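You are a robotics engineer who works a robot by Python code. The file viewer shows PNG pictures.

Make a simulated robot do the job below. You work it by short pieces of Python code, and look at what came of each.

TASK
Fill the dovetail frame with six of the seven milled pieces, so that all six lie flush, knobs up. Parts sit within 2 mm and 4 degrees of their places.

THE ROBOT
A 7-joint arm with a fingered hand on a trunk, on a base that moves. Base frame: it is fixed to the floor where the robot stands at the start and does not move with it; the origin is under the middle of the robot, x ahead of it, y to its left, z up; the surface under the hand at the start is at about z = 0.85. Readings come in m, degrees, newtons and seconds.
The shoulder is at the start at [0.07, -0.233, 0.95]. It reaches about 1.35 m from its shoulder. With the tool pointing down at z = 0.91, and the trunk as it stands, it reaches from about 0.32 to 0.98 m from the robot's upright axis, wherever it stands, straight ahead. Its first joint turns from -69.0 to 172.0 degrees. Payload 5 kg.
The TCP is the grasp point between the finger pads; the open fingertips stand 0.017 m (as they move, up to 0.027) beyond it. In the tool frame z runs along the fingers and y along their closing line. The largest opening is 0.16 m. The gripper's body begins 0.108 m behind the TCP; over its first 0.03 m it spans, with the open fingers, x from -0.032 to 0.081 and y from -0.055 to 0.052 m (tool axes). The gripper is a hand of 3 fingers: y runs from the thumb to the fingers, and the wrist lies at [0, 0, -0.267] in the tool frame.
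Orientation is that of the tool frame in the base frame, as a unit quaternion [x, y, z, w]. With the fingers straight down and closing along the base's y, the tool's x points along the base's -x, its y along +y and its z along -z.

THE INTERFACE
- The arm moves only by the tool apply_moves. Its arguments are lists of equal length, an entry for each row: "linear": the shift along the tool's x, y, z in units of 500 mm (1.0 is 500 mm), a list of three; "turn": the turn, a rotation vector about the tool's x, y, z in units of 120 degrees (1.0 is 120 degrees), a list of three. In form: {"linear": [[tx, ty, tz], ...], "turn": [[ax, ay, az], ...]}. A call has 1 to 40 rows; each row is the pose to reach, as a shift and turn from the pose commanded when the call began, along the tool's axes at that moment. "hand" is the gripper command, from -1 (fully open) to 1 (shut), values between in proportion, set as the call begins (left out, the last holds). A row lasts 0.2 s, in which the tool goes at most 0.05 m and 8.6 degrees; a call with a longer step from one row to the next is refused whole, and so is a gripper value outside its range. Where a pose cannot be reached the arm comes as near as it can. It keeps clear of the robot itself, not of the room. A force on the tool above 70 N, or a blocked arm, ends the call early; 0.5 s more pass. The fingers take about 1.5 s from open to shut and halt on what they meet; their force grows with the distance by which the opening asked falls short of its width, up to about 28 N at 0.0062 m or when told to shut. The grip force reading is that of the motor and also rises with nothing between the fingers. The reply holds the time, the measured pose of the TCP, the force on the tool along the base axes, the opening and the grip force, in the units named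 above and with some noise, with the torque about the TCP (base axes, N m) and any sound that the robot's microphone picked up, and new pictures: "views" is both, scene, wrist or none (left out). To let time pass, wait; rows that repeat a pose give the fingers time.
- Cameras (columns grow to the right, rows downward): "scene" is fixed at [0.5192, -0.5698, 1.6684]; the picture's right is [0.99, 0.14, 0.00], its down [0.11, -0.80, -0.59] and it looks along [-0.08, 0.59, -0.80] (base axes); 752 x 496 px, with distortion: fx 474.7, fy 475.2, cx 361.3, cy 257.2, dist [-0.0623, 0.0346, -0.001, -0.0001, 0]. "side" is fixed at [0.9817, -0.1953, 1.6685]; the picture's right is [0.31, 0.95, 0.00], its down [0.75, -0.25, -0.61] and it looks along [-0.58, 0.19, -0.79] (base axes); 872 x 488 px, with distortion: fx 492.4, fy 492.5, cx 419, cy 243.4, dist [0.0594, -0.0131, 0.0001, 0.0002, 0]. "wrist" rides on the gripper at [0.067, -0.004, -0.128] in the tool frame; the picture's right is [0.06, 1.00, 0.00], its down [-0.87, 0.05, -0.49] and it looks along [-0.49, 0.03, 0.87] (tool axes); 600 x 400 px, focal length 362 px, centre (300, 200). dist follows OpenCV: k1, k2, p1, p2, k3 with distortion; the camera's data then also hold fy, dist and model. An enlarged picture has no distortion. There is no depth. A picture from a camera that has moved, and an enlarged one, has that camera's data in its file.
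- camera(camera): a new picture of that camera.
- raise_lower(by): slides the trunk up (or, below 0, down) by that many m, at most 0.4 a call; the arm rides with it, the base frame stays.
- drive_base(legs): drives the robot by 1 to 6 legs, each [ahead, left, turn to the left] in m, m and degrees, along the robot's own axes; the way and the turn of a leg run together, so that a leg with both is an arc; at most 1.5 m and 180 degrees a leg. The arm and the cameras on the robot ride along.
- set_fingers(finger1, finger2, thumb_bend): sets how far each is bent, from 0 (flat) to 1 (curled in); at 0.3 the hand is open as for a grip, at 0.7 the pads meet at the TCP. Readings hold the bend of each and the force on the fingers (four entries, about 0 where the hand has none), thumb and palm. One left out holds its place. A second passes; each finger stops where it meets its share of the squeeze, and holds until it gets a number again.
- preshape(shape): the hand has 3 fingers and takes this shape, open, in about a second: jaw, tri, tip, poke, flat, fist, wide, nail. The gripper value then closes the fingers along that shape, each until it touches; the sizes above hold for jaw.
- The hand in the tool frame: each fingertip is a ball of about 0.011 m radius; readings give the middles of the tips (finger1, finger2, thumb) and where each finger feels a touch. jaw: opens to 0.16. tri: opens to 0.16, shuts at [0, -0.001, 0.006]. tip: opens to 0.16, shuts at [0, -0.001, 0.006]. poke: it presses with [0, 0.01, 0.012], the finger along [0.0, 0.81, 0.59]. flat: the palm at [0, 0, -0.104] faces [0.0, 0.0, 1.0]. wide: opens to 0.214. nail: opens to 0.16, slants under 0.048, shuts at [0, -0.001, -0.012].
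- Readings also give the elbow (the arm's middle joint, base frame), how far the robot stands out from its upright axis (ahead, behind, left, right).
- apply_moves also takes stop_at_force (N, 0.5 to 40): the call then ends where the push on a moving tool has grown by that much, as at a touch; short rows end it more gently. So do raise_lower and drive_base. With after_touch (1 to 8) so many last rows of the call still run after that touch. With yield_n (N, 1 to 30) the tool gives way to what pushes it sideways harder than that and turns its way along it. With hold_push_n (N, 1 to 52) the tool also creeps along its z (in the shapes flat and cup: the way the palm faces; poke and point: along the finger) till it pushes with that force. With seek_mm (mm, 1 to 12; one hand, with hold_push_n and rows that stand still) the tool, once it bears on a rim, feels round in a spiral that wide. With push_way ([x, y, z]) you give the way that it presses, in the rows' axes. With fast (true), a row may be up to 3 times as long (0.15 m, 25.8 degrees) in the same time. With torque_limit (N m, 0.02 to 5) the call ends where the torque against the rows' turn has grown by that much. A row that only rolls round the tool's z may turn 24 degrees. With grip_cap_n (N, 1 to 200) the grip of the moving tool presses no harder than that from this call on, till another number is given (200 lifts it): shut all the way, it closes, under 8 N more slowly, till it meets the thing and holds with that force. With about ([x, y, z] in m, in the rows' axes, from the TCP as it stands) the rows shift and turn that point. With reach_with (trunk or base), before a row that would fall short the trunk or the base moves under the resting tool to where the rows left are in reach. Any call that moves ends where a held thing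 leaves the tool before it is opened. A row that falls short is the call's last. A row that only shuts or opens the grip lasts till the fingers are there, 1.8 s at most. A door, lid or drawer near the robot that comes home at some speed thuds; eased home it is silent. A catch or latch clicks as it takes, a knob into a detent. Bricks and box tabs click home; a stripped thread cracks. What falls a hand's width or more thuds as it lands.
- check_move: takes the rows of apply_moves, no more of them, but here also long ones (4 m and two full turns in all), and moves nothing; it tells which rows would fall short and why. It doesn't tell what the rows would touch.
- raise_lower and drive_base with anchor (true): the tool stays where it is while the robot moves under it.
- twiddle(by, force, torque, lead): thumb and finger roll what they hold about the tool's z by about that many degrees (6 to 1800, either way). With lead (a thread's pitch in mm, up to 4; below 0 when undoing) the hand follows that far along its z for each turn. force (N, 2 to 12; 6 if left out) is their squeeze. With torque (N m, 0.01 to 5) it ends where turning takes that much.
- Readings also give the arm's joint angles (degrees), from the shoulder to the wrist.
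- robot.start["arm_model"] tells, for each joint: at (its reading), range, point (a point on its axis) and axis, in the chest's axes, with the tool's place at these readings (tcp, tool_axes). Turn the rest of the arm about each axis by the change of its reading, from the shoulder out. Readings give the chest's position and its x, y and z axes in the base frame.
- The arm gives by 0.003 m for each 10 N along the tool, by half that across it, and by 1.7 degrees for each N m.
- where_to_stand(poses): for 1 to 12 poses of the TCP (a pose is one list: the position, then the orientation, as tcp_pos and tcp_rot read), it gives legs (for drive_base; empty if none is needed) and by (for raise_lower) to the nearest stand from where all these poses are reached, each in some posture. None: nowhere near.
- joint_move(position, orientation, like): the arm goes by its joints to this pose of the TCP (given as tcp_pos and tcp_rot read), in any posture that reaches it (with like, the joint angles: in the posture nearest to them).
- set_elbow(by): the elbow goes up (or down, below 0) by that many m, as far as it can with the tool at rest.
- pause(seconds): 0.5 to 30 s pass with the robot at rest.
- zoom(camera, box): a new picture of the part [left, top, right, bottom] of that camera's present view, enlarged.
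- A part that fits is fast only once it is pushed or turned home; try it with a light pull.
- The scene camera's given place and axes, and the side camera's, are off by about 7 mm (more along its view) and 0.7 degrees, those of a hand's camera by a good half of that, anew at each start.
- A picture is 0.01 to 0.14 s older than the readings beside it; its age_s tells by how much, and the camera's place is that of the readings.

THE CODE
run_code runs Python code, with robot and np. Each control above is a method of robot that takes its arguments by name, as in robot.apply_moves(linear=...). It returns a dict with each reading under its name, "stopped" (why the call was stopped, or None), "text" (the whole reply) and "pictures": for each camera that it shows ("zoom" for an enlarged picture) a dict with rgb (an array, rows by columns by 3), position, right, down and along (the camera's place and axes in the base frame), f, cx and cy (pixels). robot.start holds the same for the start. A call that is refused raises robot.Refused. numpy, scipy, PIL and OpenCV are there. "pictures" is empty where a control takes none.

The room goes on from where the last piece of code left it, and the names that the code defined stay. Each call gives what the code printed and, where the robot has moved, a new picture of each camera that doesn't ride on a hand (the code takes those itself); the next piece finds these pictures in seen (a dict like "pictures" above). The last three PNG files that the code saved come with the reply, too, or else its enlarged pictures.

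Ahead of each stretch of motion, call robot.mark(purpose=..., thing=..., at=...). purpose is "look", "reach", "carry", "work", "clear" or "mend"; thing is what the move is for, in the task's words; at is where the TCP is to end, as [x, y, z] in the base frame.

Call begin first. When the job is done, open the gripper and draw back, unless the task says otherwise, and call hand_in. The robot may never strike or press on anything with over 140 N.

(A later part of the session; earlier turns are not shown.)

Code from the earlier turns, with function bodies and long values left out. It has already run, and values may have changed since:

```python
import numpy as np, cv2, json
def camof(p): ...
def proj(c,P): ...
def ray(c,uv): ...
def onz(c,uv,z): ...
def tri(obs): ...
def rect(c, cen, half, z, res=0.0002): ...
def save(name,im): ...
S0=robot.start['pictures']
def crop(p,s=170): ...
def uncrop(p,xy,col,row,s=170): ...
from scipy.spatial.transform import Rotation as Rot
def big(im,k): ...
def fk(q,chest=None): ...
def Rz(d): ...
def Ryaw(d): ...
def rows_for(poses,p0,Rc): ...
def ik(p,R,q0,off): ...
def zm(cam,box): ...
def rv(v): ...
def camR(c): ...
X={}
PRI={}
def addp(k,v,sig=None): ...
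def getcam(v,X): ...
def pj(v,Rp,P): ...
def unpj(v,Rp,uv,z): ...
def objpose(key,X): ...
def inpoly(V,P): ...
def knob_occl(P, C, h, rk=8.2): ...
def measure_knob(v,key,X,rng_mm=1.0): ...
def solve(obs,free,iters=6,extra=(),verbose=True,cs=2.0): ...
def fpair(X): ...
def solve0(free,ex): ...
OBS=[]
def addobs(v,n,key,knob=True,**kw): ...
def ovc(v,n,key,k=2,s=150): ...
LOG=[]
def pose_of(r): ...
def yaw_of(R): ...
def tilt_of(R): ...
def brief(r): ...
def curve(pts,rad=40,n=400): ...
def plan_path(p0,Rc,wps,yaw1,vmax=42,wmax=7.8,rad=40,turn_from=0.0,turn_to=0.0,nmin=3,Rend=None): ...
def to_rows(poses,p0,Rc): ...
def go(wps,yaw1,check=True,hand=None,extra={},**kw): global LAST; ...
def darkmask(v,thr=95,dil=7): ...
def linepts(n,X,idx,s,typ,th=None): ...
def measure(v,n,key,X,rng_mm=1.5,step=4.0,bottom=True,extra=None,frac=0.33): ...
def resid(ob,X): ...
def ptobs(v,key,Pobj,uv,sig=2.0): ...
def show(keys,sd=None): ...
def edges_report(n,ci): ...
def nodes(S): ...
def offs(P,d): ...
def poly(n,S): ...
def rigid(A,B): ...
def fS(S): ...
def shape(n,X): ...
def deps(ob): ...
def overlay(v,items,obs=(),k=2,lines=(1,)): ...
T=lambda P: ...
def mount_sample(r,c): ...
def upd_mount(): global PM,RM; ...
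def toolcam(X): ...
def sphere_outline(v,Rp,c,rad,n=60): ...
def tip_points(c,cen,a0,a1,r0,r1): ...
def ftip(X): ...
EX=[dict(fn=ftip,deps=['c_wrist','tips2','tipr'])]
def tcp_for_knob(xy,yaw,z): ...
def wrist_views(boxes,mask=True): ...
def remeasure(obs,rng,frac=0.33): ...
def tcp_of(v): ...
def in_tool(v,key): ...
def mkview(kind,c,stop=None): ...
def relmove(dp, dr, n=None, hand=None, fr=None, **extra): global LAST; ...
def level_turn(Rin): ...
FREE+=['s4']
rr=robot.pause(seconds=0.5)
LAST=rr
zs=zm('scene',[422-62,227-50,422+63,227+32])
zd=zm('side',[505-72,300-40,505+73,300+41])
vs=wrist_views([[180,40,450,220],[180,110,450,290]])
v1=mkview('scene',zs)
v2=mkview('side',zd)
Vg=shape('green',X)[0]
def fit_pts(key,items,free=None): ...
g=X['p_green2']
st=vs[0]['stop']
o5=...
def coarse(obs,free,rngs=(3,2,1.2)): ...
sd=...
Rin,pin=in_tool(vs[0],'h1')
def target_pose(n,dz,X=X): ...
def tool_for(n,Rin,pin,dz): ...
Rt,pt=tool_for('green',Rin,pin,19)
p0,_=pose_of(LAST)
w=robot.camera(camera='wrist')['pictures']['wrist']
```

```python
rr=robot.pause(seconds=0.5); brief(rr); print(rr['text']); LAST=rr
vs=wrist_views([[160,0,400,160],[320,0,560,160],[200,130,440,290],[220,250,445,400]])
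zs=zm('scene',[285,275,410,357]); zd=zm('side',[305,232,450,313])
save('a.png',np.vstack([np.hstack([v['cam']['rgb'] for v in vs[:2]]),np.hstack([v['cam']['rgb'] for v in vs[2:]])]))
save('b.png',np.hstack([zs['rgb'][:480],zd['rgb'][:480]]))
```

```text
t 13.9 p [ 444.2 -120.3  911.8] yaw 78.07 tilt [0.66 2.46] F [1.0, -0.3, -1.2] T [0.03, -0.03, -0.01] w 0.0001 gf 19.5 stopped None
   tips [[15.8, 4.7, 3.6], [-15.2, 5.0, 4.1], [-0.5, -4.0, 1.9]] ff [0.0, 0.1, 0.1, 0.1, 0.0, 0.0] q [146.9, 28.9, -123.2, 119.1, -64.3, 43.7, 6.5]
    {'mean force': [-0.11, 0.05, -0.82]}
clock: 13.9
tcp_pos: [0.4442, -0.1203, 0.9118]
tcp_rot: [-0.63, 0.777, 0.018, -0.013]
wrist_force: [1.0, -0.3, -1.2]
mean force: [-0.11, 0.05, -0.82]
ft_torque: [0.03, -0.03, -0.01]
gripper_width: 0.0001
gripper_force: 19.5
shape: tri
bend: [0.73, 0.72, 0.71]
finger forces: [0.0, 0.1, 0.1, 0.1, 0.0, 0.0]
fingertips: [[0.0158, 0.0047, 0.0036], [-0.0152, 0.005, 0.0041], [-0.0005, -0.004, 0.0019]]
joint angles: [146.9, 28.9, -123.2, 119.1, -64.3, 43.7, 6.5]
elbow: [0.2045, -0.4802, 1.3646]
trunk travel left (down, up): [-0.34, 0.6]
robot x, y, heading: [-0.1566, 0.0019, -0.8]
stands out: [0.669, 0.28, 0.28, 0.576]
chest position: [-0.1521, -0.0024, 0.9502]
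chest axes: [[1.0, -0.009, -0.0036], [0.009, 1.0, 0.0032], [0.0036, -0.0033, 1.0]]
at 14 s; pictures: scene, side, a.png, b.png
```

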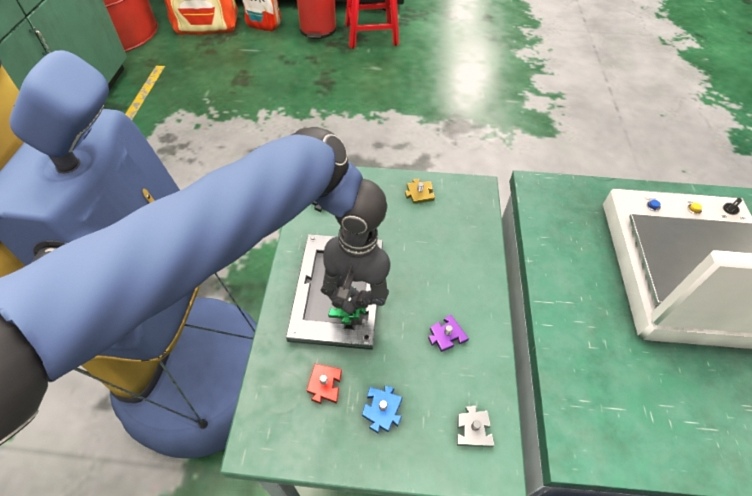

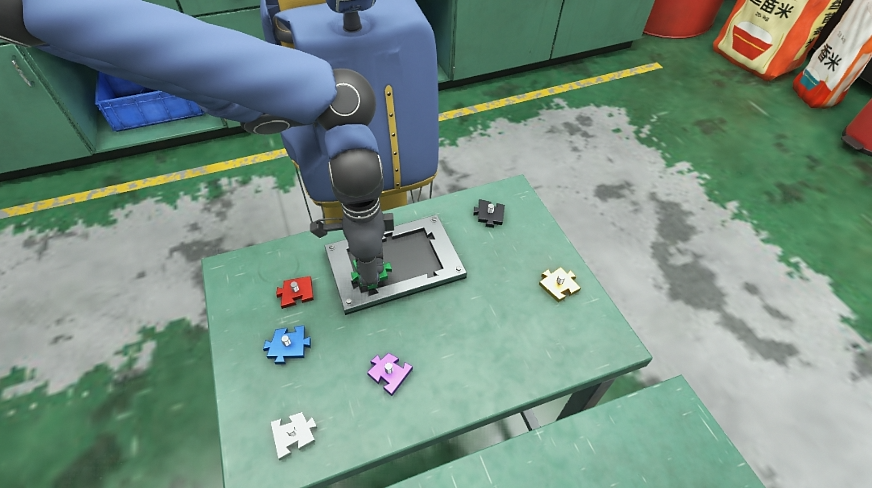

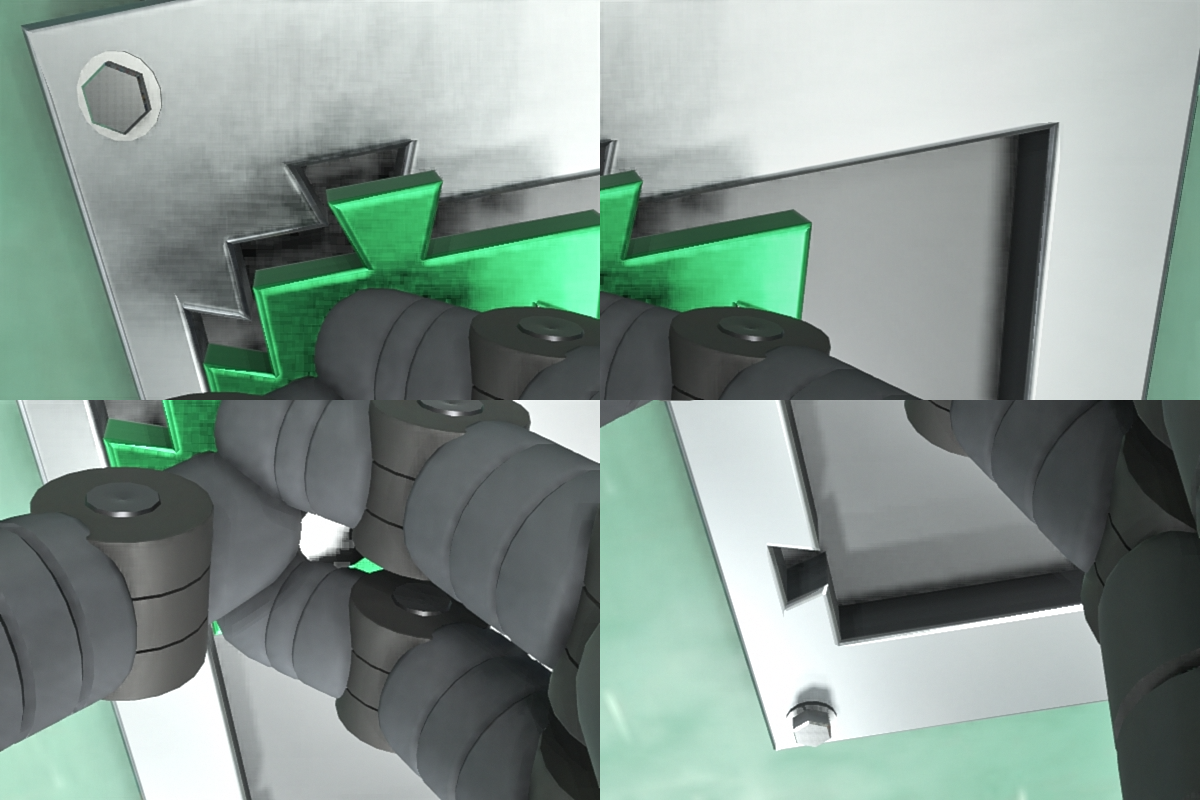

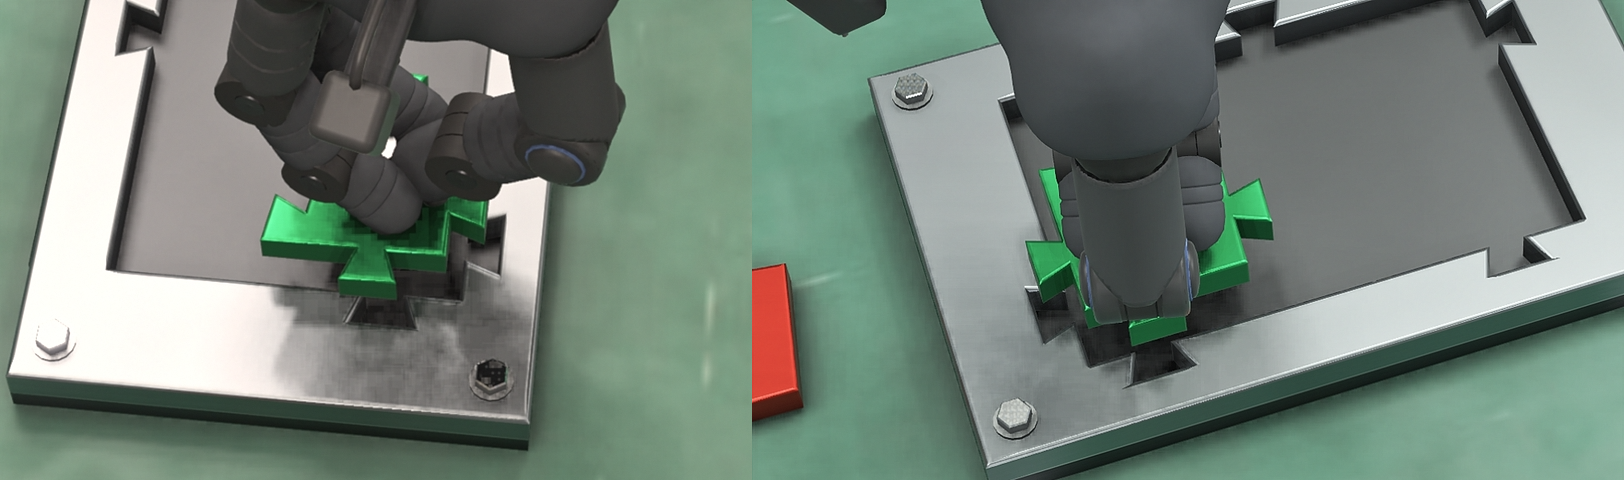

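```python
FPOLY=np.array([(0,660),(110,490),(120,430),(155,380),(260,364),(330,371),(416,344),(426,321),(490,306),(540,306),(570,294),(568,258),(597,228),(662,224),(702,244),(760,239),(824,258),(834,281),(882,301),(932,321),(1012,326),(1084,371),(1089,413),(1200,558),(1200,800),(826,800),(796,642),(742,594),(686,539),(661,504),(578,460),(569,484),(502,508),(379,559),(376,587),(359,613),(335,800),(0,800)])/2.0
def polymask(v,polys):
    c=v['cam']; k=c['f']/361.7; m=np.zeros(c['rgb'].shape[:2],np.uint8)
    for P in polys: cv2.fillPoly(m,[np.round((P-[300,200])*k+[c['cx'],c['cy']]).astype(np.int32)],1)
    return m>0
def occl_by(items,margin=1.0):
    def f(v,Rp,P):
        for n,key in items:
            Ro,po=objpose(key,X); Q0=(P-po)@Ro; C=Ro.T@(Rp[1]-po); V=offs(shape(n,X)[0],margin)
            for z in np.linspace(-12,0,4):
                tt=(z-Q0[:,2])/(C[2]-Q0[:,2]); Q=Q0+(C-Q0)*tt[:,None]
                if (inpoly(V,Q[:,:2])&(tt>0.002)).any(): return True
            if knob_occl(Q0,C,18).any(): return True
        return False
    return f
def pose6(R,p):
    yaw=np.degrees(np.arctan2(R[1,0]-R[0,1],R[0,0]+R[1,1])); t=Rot.from_matrix(R@rv([0,0,yaw]).T).as_rotvec(degrees=True)
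    return np.array([p[0],p[1],yaw,p[2],t[0],t[1]])
def from_tool(v,Rin,pin):
    Rc,pc=getcam(v,X); Rt,pt=toolcam(X); Rw=Rc@Rt.T
    return pose6(Rw@Rin,pc+Rw@(pin-pt))
def mkobs(v,n,key,**kw): return dict(v=v,n=n,key=key,M=np.zeros((0,8)),kw=kw)
st=vs[0]['stop']
for v in vs: v['mask']=polymask(v,[FPOLY])
v1=mkview('scene',zs); v2=mkview('side',zd)
for v in (v1,v2): v['mask']=darkmask(v,thr=100,dil=5)
addp('h2',from_tool(vs[0],Rin,pin+[0,2,0]),[10,10,10,5,5,5])
oc=occl_by([('green','h2')])
of=[mkobs(v,n,'p_frame',extra=oc,step=s_,bottom=(n=='frame')) for v in vs for n,s_ in (('frame',4),('outer',8))]
op=[mkobs(v,'green','h2',step=3) for v in vs[:3]+[v1,v2]]
coarse(of,[st]); print(X[st]); coarse(op,['h2'],(4,3,2,1.2))
for rg in (1.0,0.8): remeasure(of+op,rg); sd=solve(of+op,['h2',st])
show(['h2',st],sd); Rin,pin=in_tool(vs[0],'h2'); print(pin,Rin[:,2]*57.3)
def showfit(vs,vf,items,obs):
    ims=[overlay(v,items,obs,k=1) for v in vs]
    if len(ims)%2: ims.append(ims[0]*0)
    save('a.png',np.vstack([np.hstack(ims[i:i+2]) for i in range(0,len(ims),2)]))
    if vf: save('b.png',np.hstack([overlay(v,items,obs,k=1)[:480] for v in vf]))
showfit(vs,[v1,v2],[('green','h2'),('frame','p_frame'),('outer','p_frame')],of+op)
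```

```text
n 169 median |r| 1.23 inl 0.73
[ 0.73  0.49  0.4   0.01 -0.    0.14]
n 209 median |r| 0.80 inl 0.92
n 372 median |r| 0.90 inl 0.81
n 375 median |r| 0.89 inl 0.82
h2 [ 431.08 -116.89    1.65  895.55    0.23   -0.28] [0.04 0.03 0.06 0.07 0.1  0.14]
s7 [ 0.98  0.54  0.44 -0.01  0.1   0.2 ] [0.04 0.02 0.05 0.02 0.03 0.01]
[ 0.74 12.75 15.64] [  0.34   2.87 -57.23]
at 14 s; pictures: a.png, b.png
```

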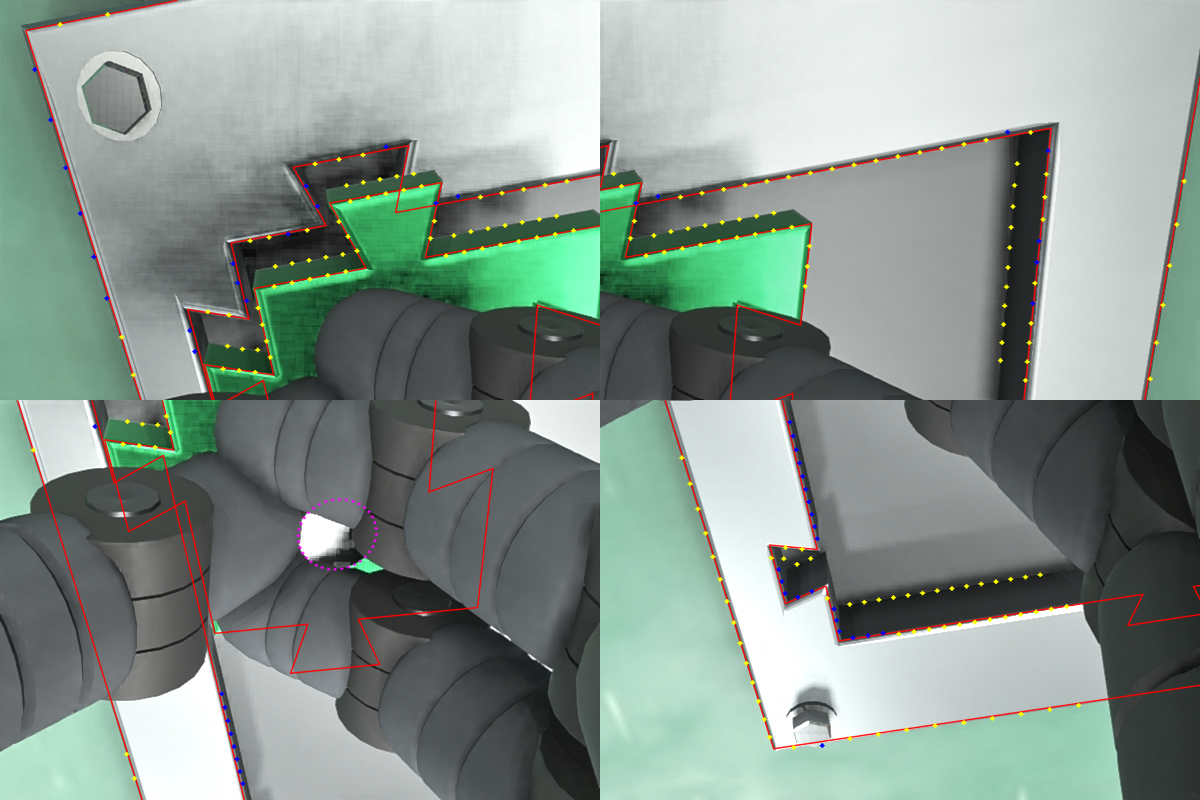

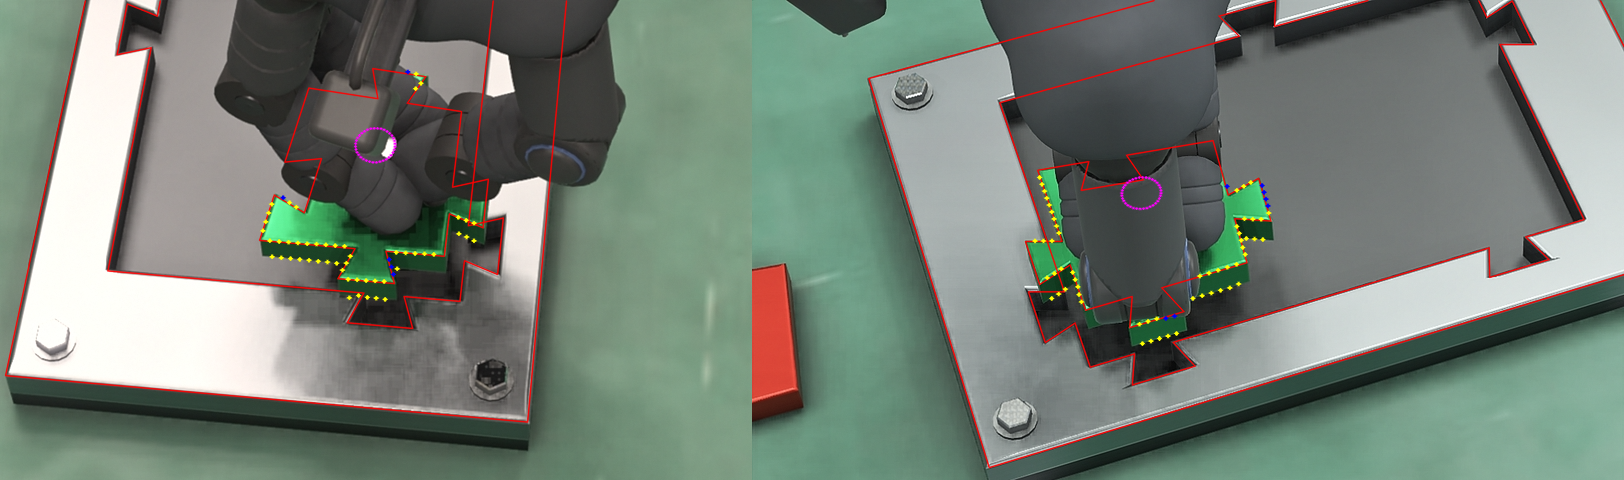

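```python
za=[zm('wrist',[430,30,530,97]),zm('wrist',[255,35,355,102]),zm('wrist',[265,290,365,357]),zm('wrist',[215,80,315,147])]
va=[mkview('wrist',z,st) for z in za]
save('a.png',np.vstack([np.hstack([overlay(v,[('frame','p_frame')],k=1) for v in va[:2]]),np.hstack([overlay(v,[('frame','p_frame')],k=1) for v in va[2:]])]))
save('b.png',np.vstack([np.hstack([z['rgb'] for z in za[:2]]),np.hstack([z['rgb'] for z in za[2:]])]))
```

```text
at 14 s; pictures: a.png, b.png
```

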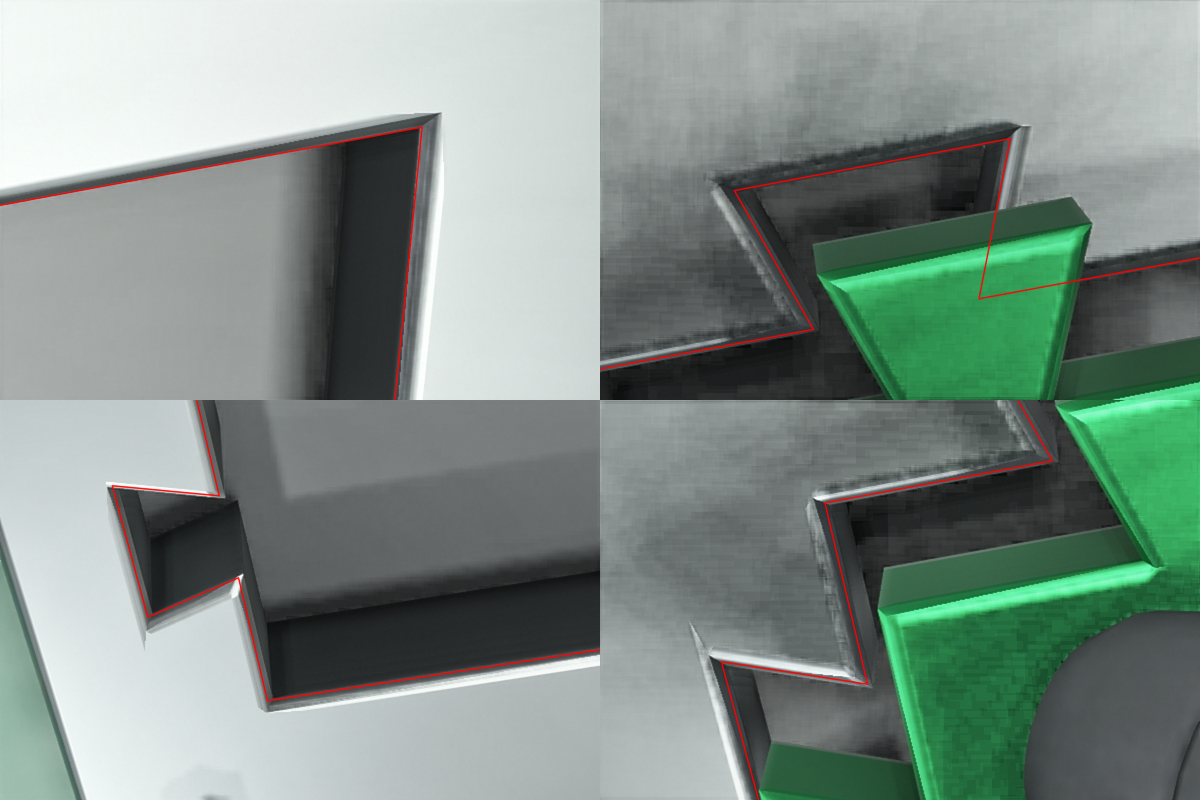

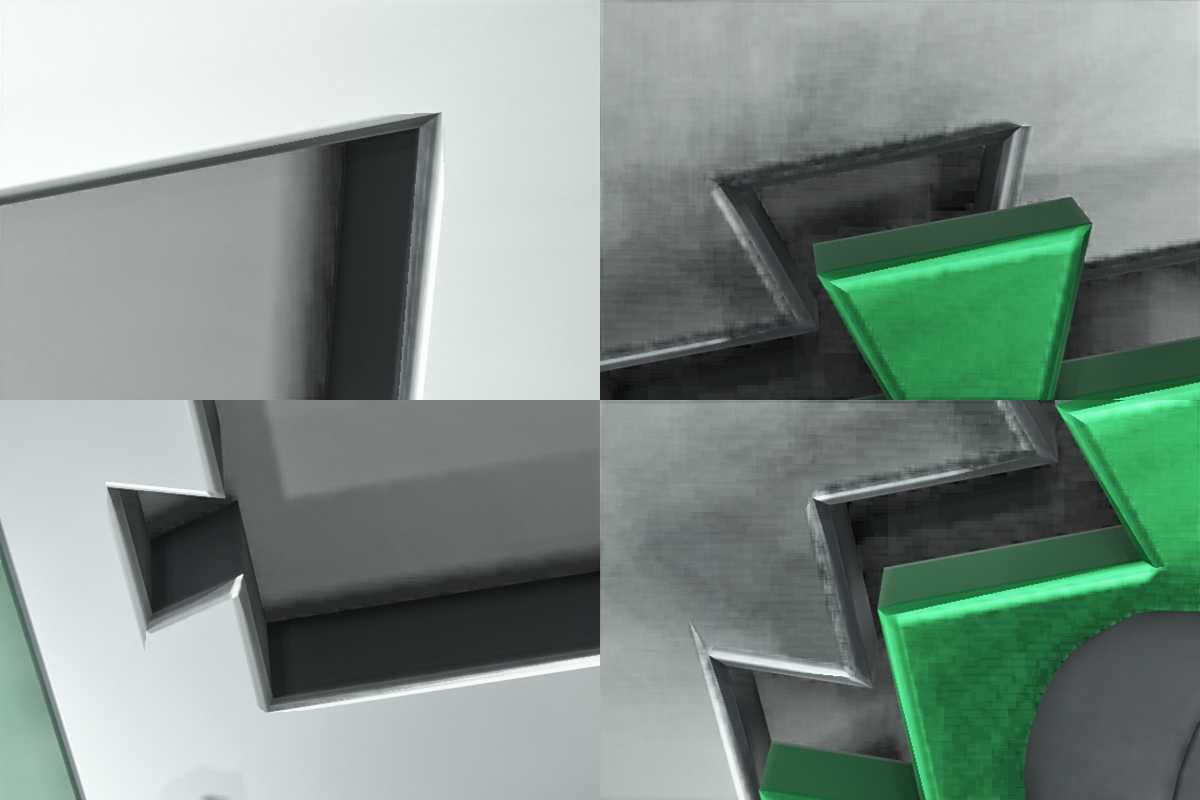

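```python
addp('fgeo',[12,1.5],[0.5,0.001])
def remeasure(obs,rng,frac=None):
    for o in obs:
        fr=frac or (0.16 if (o['v']['kind']=='wrist' and o['n'] in('frame','outer')) else 0.33)
        o['M']=measure_knob(o['v'],o['key'],X,min(rng,1.0)) if o.get('knob') else measure(o['v'],o['n'],o['key'],X,rng,frac=fr,**o['kw'])
OBS+=of+op; FREE+=[st,'h2']
OBS+=[mkobs(v,n,'p_frame',extra=oc,step=s_,bottom=(n=='frame')) for v in (v1,v2) for n,s_ in (('frame',5),('outer',10))]
def offset(n,key):
    Rf,pf=target_pose(n,0); Ro,po=objpose(key,X)
    return Rf.T@(po-pf), Rot.from_matrix(Rf.T@Ro).as_rotvec(degrees=True)
print(offset('green','h2'))
for rg in (0.9,0.7):
    remeasure(OBS,rg); sd=solve(OBS,FREE,extra=EX,iters=5); print(offset('green','h2'))
show(['c_scene','c_side','c_wrist','s1','s2','s3','s4',st,'ztop','geo','fgeo','knob','p_frame','S','O','h2'],sd)
Rin,pin=in_tool(vs[0],'h2'); print(pin,Rin[:,2]*57.3)
showfit(vs,[v1,v2],[('green','h2'),('frame','p_frame'),('outer','p_frame')],OBS)
save('c.png',np.vstack([np.hstack([overlay(v,[('frame','p_frame'),('green','h2')],k=1) for v in va[:2]]),np.hstack([overlay(v,[('frame','p_frame'),('green','h2')],k=1) for v in va[2:]])]))
```

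```text
(array([-3.82,  1.17, 24.32]), array([ 0.22, -0.29, -0.18]))
n 3169 median |r| 0.57 inl 0.93
(array([-3.84,  1.22, 23.89]), array([ 0.37, -0.31, -0.24]))
n 3169 median |r| 0.53 inl 0.94
(array([-3.81,  1.26, 23.93]), array([ 0.3 , -0.31, -0.23]))
c_scene [-2.21 -2.43 -4.39 -0.27  0.26  0.61] [1.42 0.55 1.68 0.01 0.08 0.11]
c_side [-4.79 -1.07 -0.88  0.41  0.04  0.06] [1.09 0.73 1.49 0.02 0.08 0.1 ]
c_wrist [-0.76  2.14  0.29  0.    0.03 -0.14] [0.36 0.29 1.02 0.07 0.09 0.12]
s1 [ 0.53 -0.91  0.33 -0.07  0.01 -0.12] [0.42 0.39 0.45 0.07 0.08 0.06]
s2 [-1.11 -0.04  0.04 -0.06  0.02  0.06] [0.32 0.32 0.3  0.07 0.08 0.06]
s3 [ 0.46  0.7  -0.26 -0.02  0.01  0.05] [0.31 0.29 0.29 0.07 0.08 0.06]
s4 [-0.22  0.11 -0.72  0.04 -0.05 -0.01] [0.31 0.29 0.31 0.08 0.08 0.07]
s7 [0.38 0.19 0.57 0.03 0.11 0.04] [0.5  0.49 0.29 0.07 0.07 0.06]
ztop [863.57] [1.07]
geo [11.61  1.  ] [0.04 0.  ]
fgeo [12.09  1.5 ] [0.06 0.  ]
knob [17.5   6.17] [0.05 0.01]
p_frame [401.41 -62.52   1.7  871.39] [0.5  0.67 0.13 1.07]
S [111.74 167.81  -3.13   4.08 -32.93  31.98 -30.01  30.9    4.93 -25.84  -2.98  24.96  23.49  27.48  40.25  22.47  24.66  27.05  34.34  26.58  33.22  28.11
  20.46  35.37  11.03  18.92  11.01   0.45   0.44] [0.2  0.29 0.03 0.07 0.08 0.08 0.06 0.08 0.03 0.06 0.04 0.06 0.05 0.07 0.09 0.07 0.07 0.07 0.1  0.09 0.08 0.06 0.05 0.07 0.06 0.06 0.02 0.01 0.02]
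O [163.94 248.98  -0.13   0.34] [0.29 0.43 0.02 0.03]
h2 [ 430.43 -117.05    1.47  895.32    0.31   -0.3 ] [0.54 0.63 0.15 1.06 0.1  0.15]
[ 0.62 12.81 16.  ] [  0.39   2.9  -57.23]
at 14 s; pictures: a.png, b.png, c.png
```

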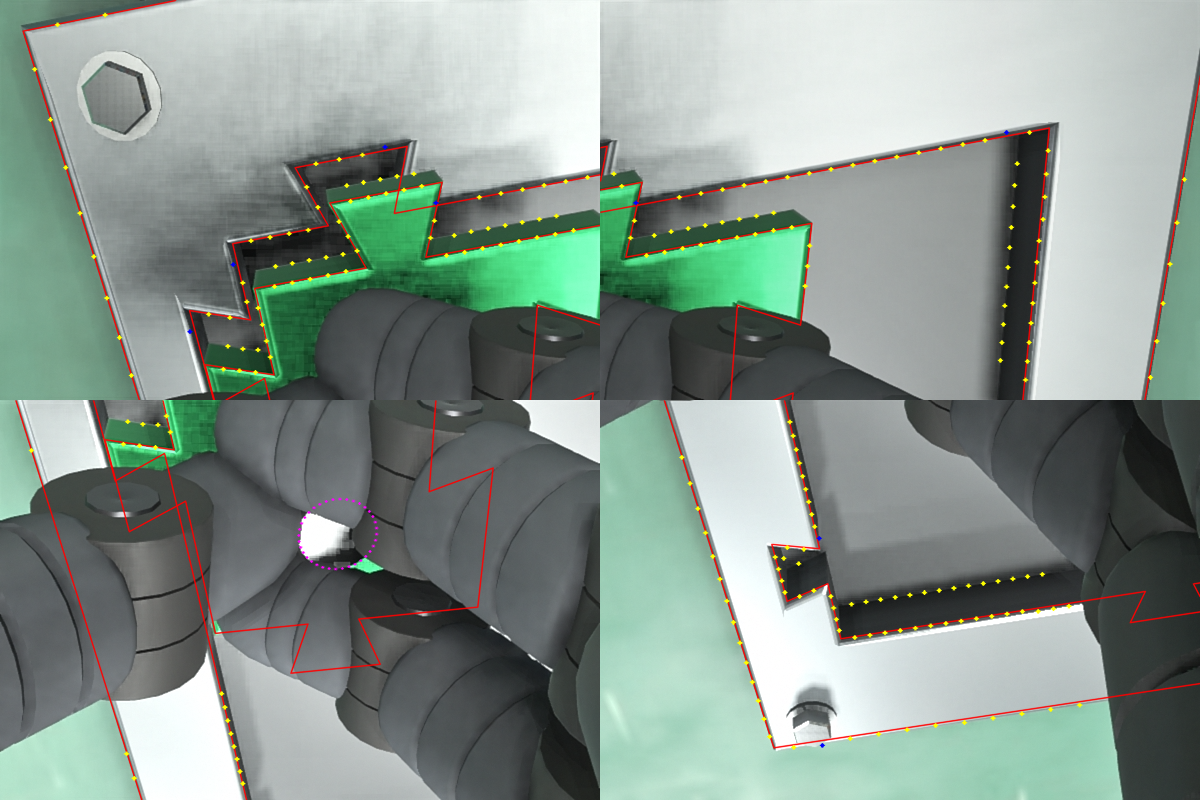

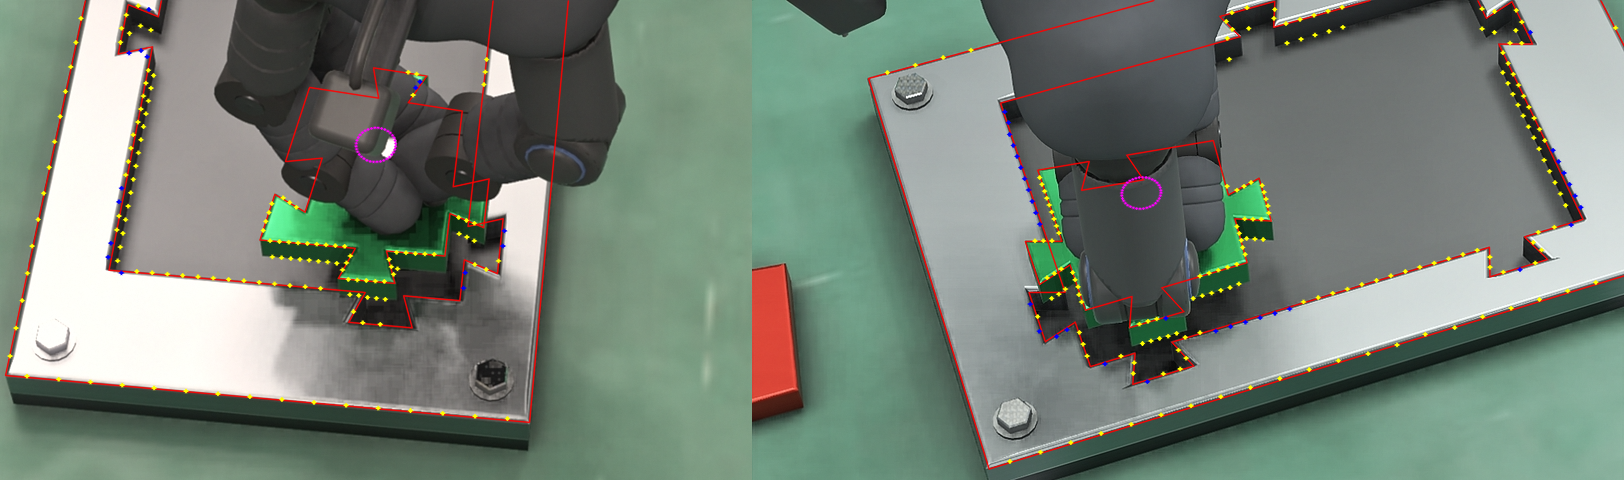

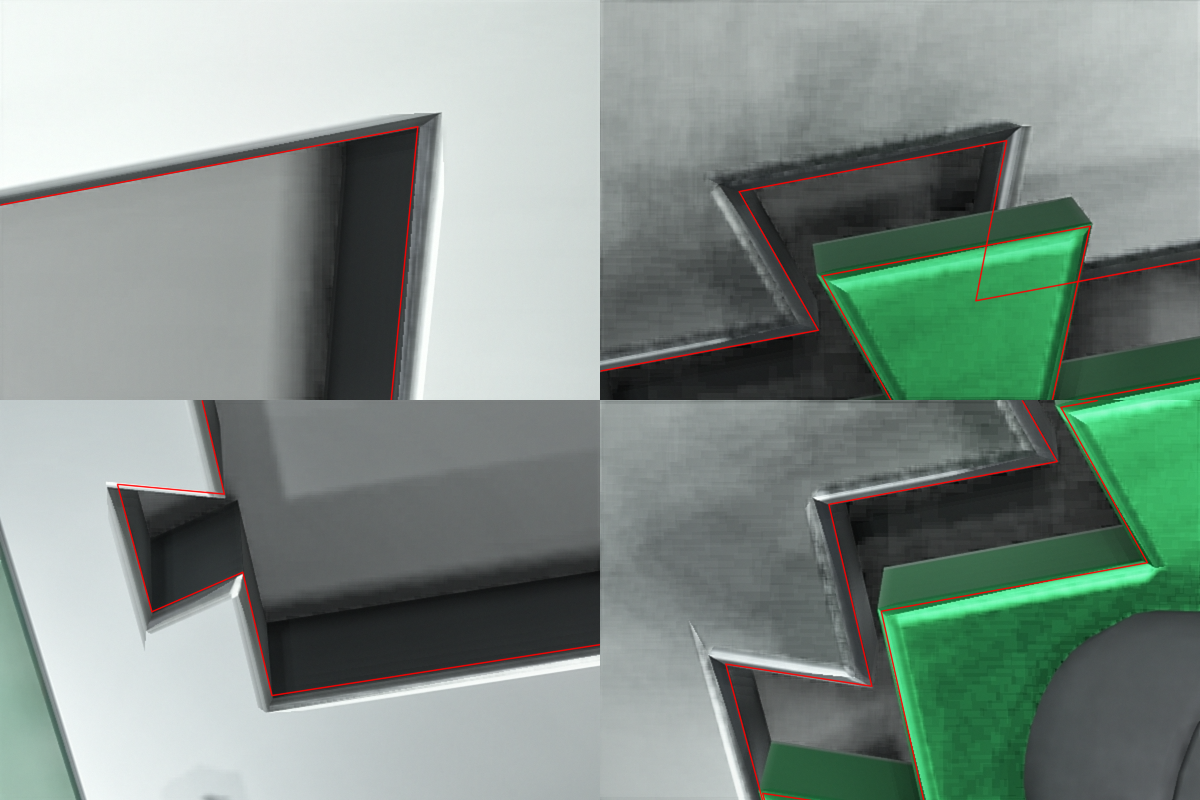

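```python
def correction(n,v,key,dz,shift=(0,0,0),rot_gain=1.0):
    Rc,pc=getcam(v,X); Rt,pt=toolcam(X); Rw=Rc@Rt.T; pw=pc-Rw@pt     # tool in the world, as seen
    Rin,pin=in_tool(v,key); Rg,pg=target_pose(n,dz); Rf=Rg.copy()
    pg=pg+Rf@np.r_[shift[0],shift[1],0]; Rg=Rg@rv([0,0,shift[2]])
    dr=Rot.from_matrix(Rw.T@Rg@Rin.T).as_rotvec(degrees=True); dr[:2]*=rot_gain
    Rn=Rw@rv(dr); pn=pg-Rn@pin
    return Rw.T@(pn-pw),dr
PLACED={}   # name -> pose key
NH=[2]
def look_held(n,Rin,pin,fpoly=None,boxes=None,fixed=True,rngs=(2.5,1.5,1.0),show_=True):
    vs=wrist_views(boxes or [[160,0,400,160],[320,0,560,160],[200,130,440,290],[220,250,445,400]],mask=False); st=vs[0]['stop']
    for v in vs: v['mask']=polymask(v,fpoly or [FPOLY])
    NH[0]+=1; key='h%d'%NH[0]
    addp(key,from_tool(vs[0],Rin,pin),[10,10,10,5,5,5])
    oc=occl_by([(n,key)]+list(PLACED.items()))
    of=[mkobs(v,m,'p_frame',extra=oc,step=s_,bottom=(m=='frame')) for v in vs for m,s_ in (('frame',4),('outer',8))]
    coarse(of,[st],(2.5,1.5)); X[key]=from_tool(vs[0],Rin,pin)
    for rg in (0.9,): remeasure(of,rg); solve(of,[st],verbose=False)
    X[key]=from_tool(vs[0],Rin,pin); PRI[key]=(X[key].copy(),np.array([10,10,10,5,5,5.]))
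    vf=[]
    if fixed:
        c=objpose(key,X)[1]/1000
        for cam,hw,hh in (('scene',62,41),('side',72,40)):
            u=proj(S0[cam],c); v=mkview(cam,zm(cam,[u[0]-hw,u[1]-hh,u[0]+hw+1,u[1]+hh+1])); v['mask']=darkmask(v,thr=100,dil=5) if n!='black' else None; vf.append(v)
    op=[mkobs(v,n,key,step=3,extra=None) for v in vs[:3]+vf]
    coarse(op,[key],rngs)
    for rg in (0.9,0.7): remeasure(of+op,rg); sd=solve(of+op,[key,st])
    Rin,pin=in_tool(vs[0],key)
    print('offset',*offset(n,key),'sd',sd[key],'\n in hand',pin,Rin[:,2]*57.3,'stop',X[st])
    if show_: showfit(vs,vf,[(n,key),('frame','p_frame'),('outer','p_frame')]+list(PLACED.items()),of+op)
    return dict(vs=vs,vf=vf,key=key,Rin=Rin,pin=pin,of=of,op=op,st=st)
dp,dr=correction('green',vs[0],'h2',14.5); print(dp,dr)
relmove(dp,dr,n=3)
L=look_held('green',Rin,pin)
```

```text
[ 0.18 -4.49  9.29] [-0.23  0.38 -0.21]
t 15.0 p [ 446.9 -119.1  900. ] yaw 78.14 tilt [0.41 3.14] F [-0.4, -0.1, -1.1] T [0.01, -0.02, 0.0] w 0.0001 gf 19.6 stopped None
   tips [[15.8, 4.7, 3.6], [-15.2, 5.0, 4.1], [-0.5, -4.0, 1.9]] ff [0.1, 0.0, 0.0, 0.0, 0.1, 0.0] q [145.8, 28.8, -123.4, 119.1, -64.1, 43.0, 6.5]
    {"joints allow a turn about the tool's z of": [170.0, -180.0]}
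n 156 median |r| 1.18 inl 0.78
n 202 median |r| 0.76 inl 0.94
n 358 median |r| 0.78 inl 0.94
n 361 median |r| 0.81 inl 0.94
offset [-0.93  1.33 13.42] [ 0.32  0.25 -0.22] sd [0.04 0.03 0.06 0.07 0.1  0.15] 
 in hand [ 0.65 12.81 15.86] [  0.43   2.81 -57.23] stop [-0.3   0.82  1.65 -0.02  0.15  0.06]
at 15 s; pictures: scene, side, a.png, b.png
```

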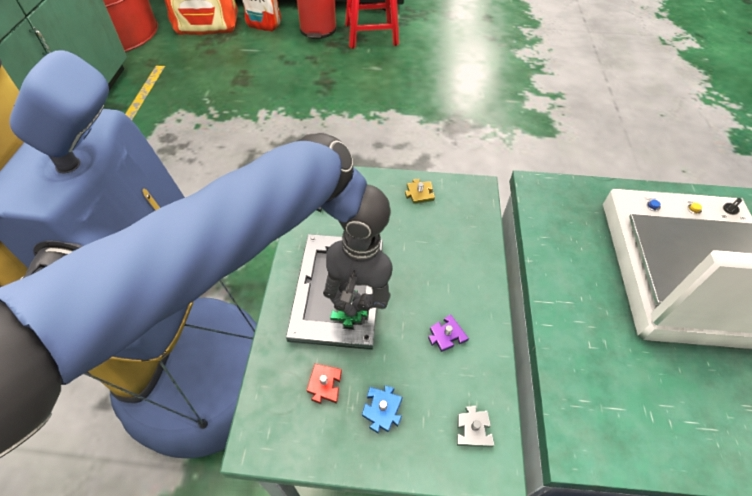

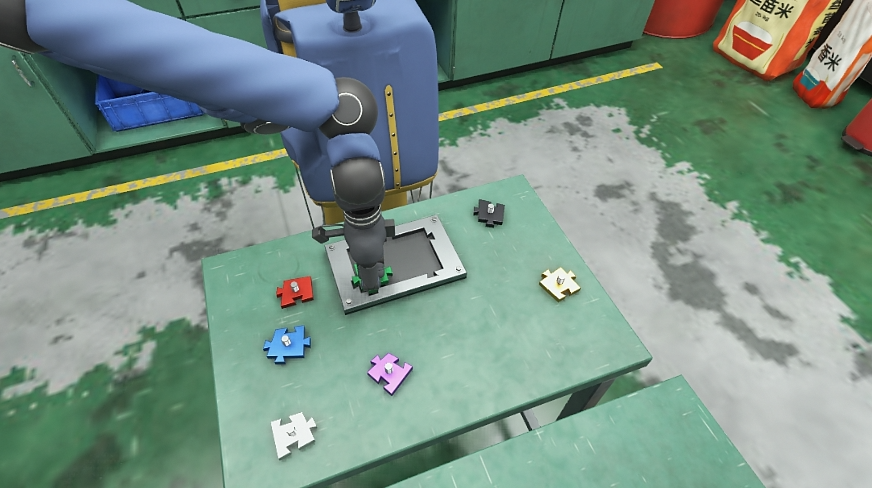

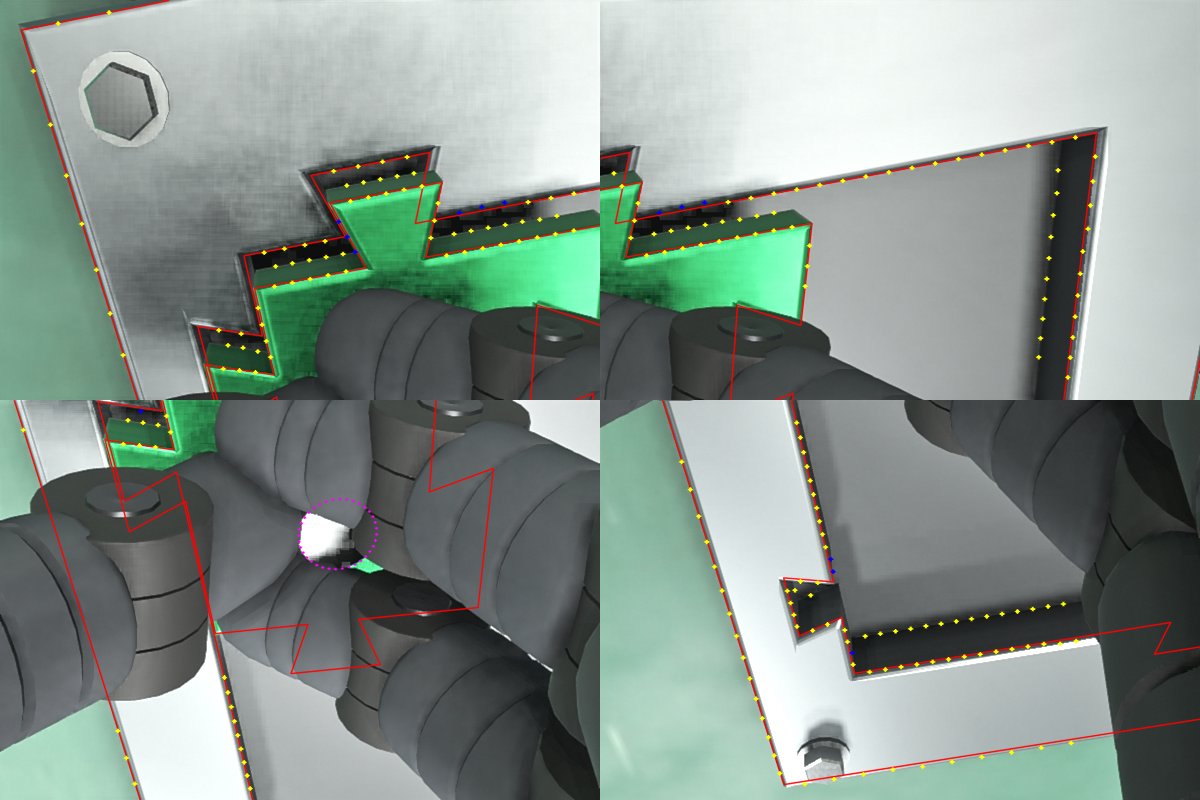

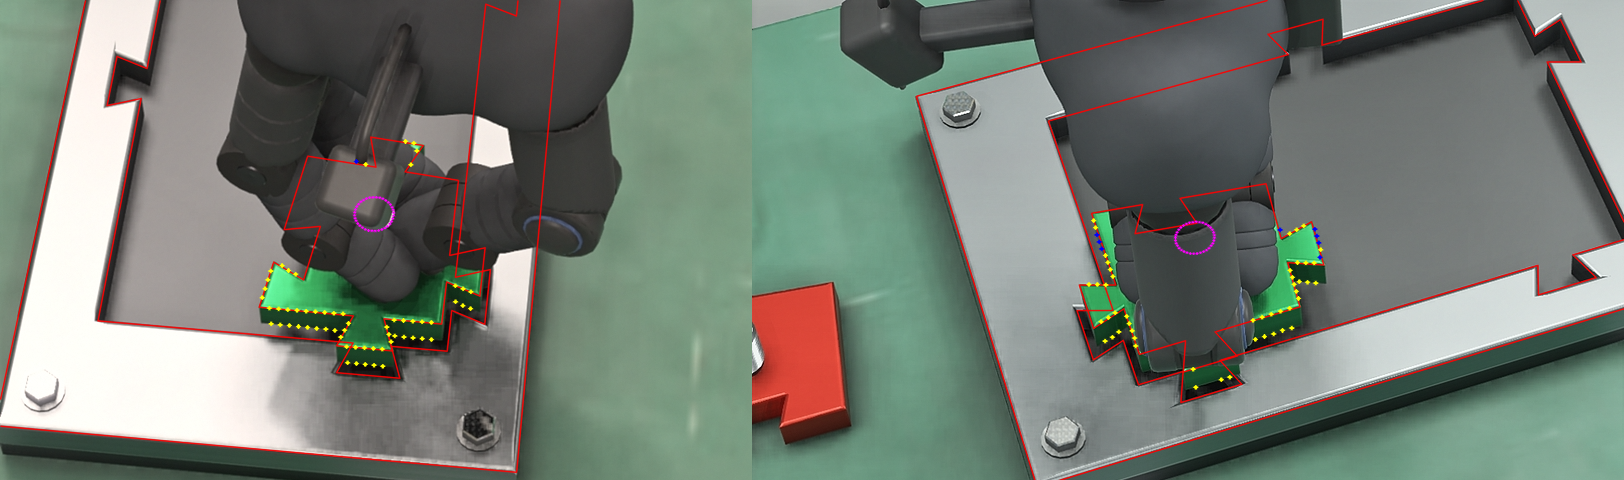

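```python
def wdelta(L,d):   # frame-axes shift (mm) -> tool axes
    Rc,pc=getcam(L['vs'][0],X); Rt,pt=toolcam(X); Rw=Rc@Rt.T
    return Rw.T@objpose('p_frame',X)[0]@np.array(d,float)
relmove(wdelta(L,[0.93,-1.33,-0.3]),(0,0,0),fr=[1,1])
L=look_held('green',L['Rin'],L['pin'],show_=False)
```

```text
t 15.5 p [ 448.  -120.9  900.2] yaw 78.14 tilt [0.57 3.12] F [-0.8, 0.3, -1.6] T [-0.02, -0.03, -0.01] w 0.0001 gf 19.8 stopped None
   tips [[15.8, 4.7, 3.6], [-15.2, 5.0, 4.1], [-0.5, -4.0, 1.9]] ff [0.0, 0.0, 0.0, 0.0, 0.0, 0.1] q [145.7, 28.9, -123.6, 118.9, -64.2, 42.9, 6.2]
    {"joints allow a turn about the tool's z of": [170.0, -180.0]}
n 132 median |r| 1.71 inl 0.67
n 206 median |r| 0.83 inl 0.89
n 341 median |r| 0.87 inl 0.94
n 348 median |r| 0.87 inl 0.96
offset [ 0.7  -0.39 12.35] [-0.01  0.33 -0.2 ] sd [0.04 0.03 0.06 0.07 0.1  0.16] 
 in hand [ 0.59 12.81 16.01] [  0.12   2.79 -57.23] stop [-0.3   0.48  0.19 -0.01 -0.08  0.08]
at 16 s; pictures: scene, side, 136_zoom.png, 137_zoom.png, 138_zoom.png
```

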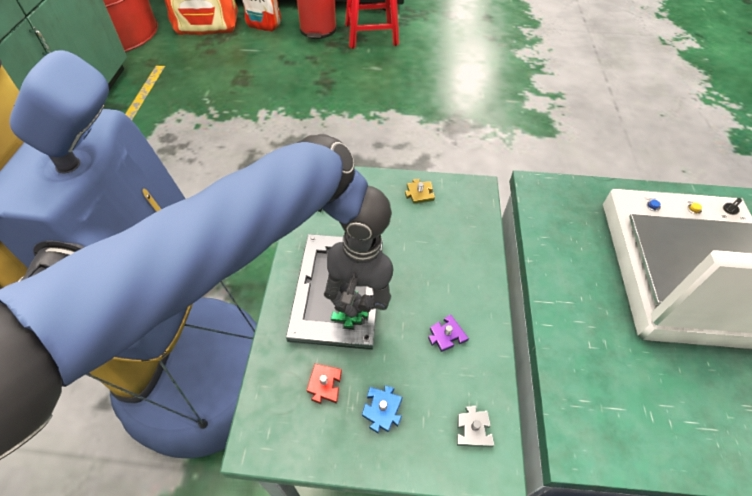

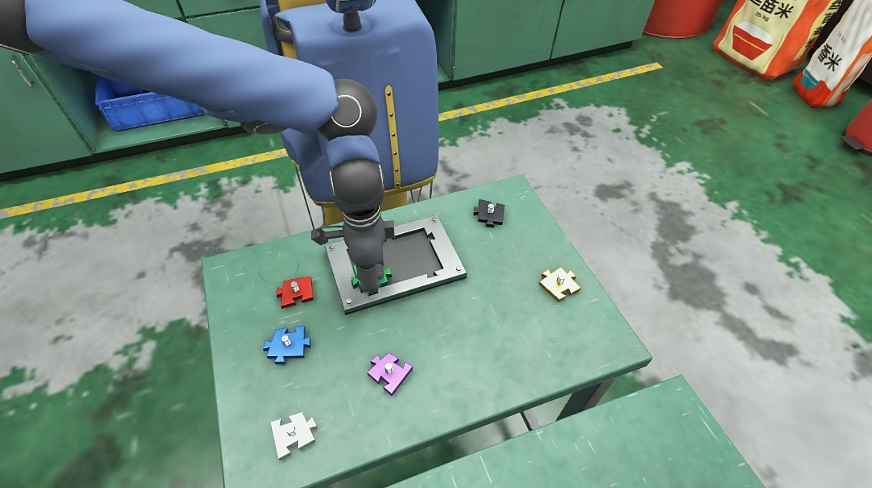

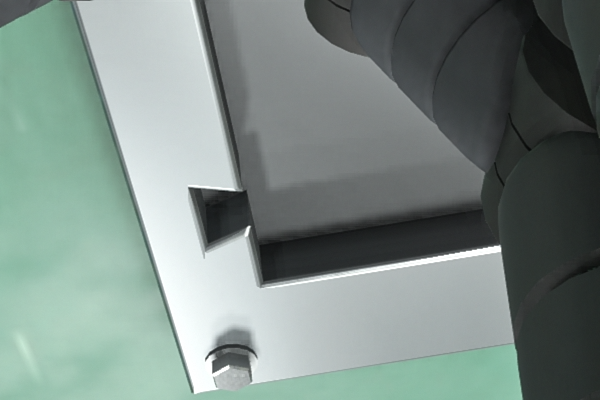

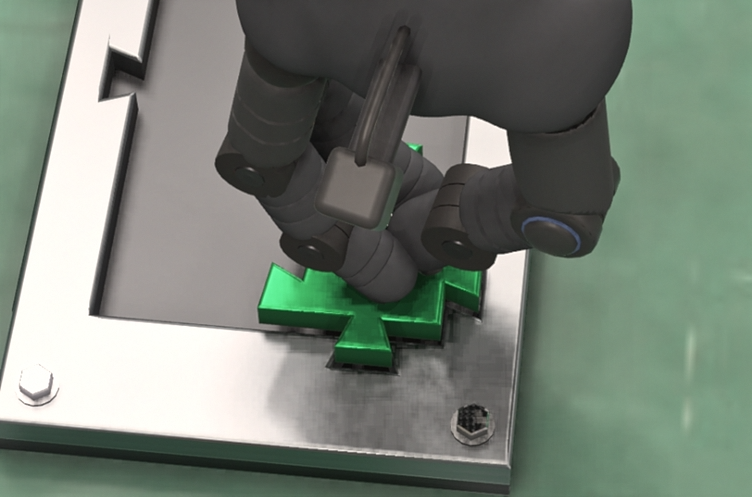

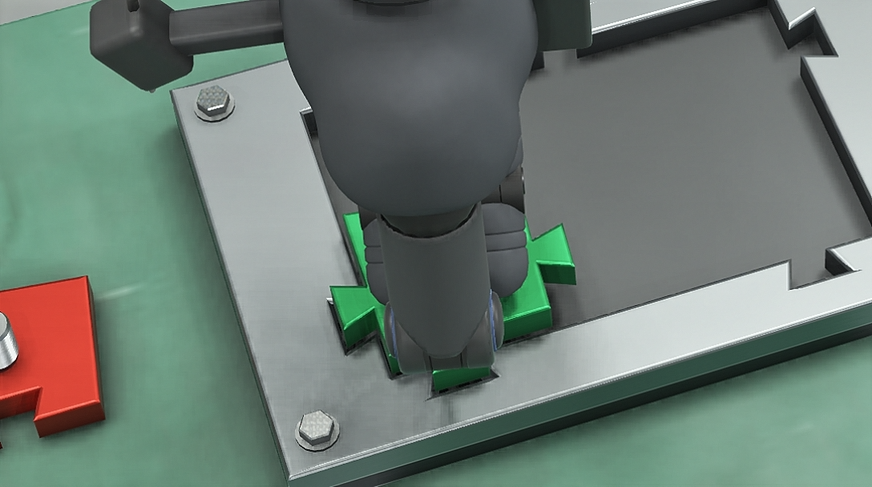

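```python
def rowsmove(dps,drs=None,hand=None,**extra):
    global LAST
    drs=drs if drs is not None else [np.zeros(3)]*len(dps)
    a=dict(linear=[(np.array(d)/500).tolist() for d in dps],turn=[(np.array(d)/120).tolist() for d in drs],**extra)
    if hand is not None: a['hand']=hand
    LAST=robot.apply_moves(**a); LOG.append(LAST); brief(LAST); return LAST
rowsmove([wdelta(L,[-0.55,0.3,-z]) for z in (0,1.5,4,7.5,10.5,12.5,14)],stop_at_force=4)
L=look_held('green',L['Rin'],L['pin'])
```

```text
t 17.6 p [ 447.  -120.1  886.3] yaw 78.14 tilt [0.57 3.12] F [0.0, 0.4, -0.1] T [0.01, -0.01, -0.01] w 0.0001 gf 19.9 stopped stopped in row 7: the force on the tool changed by as much as was asked; the commanded pose now lies on the row's line, as far along as the tool got
   tips [[15.8, 4.7, 3.6], [-15.4, 3.8, 3.7], [-0.5, -4.0, 1.9]] ff [0.1, 0.1, 0.0, 0.0, 0.1, 0.0] q [144.7, 29.1, -123.4, 119.6, -63.8, 41.7, 7.0]
    {"joints allow a turn about the tool's z of": [160.0, -180.0], 'stopped in row 7': "the force on the tool changed by as much as was asked; the commanded pose now lies on the row's line, as far along as the tool got"}
n 120 median |r| 1.20 inl 0.96
n 179 median |r| 0.91 inl 0.82
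n 329 median |r| 0.95 inl 0.85
n 327 median |r| 0.92 inl 0.87
offset [-0.13  0.4   0.3 ] [-0.19 -0.38 -0.42] sd [0.03 0.03 0.06 0.07 0.1  0.17] 
 in hand [ 0.76 13.01 15.65] [  0.05   3.8  -57.17] stop [ 0.4   1.9  -0.62  0.08  0.23  0.12]
at 18 s; pictures: scene, side, a.png, b.png
```

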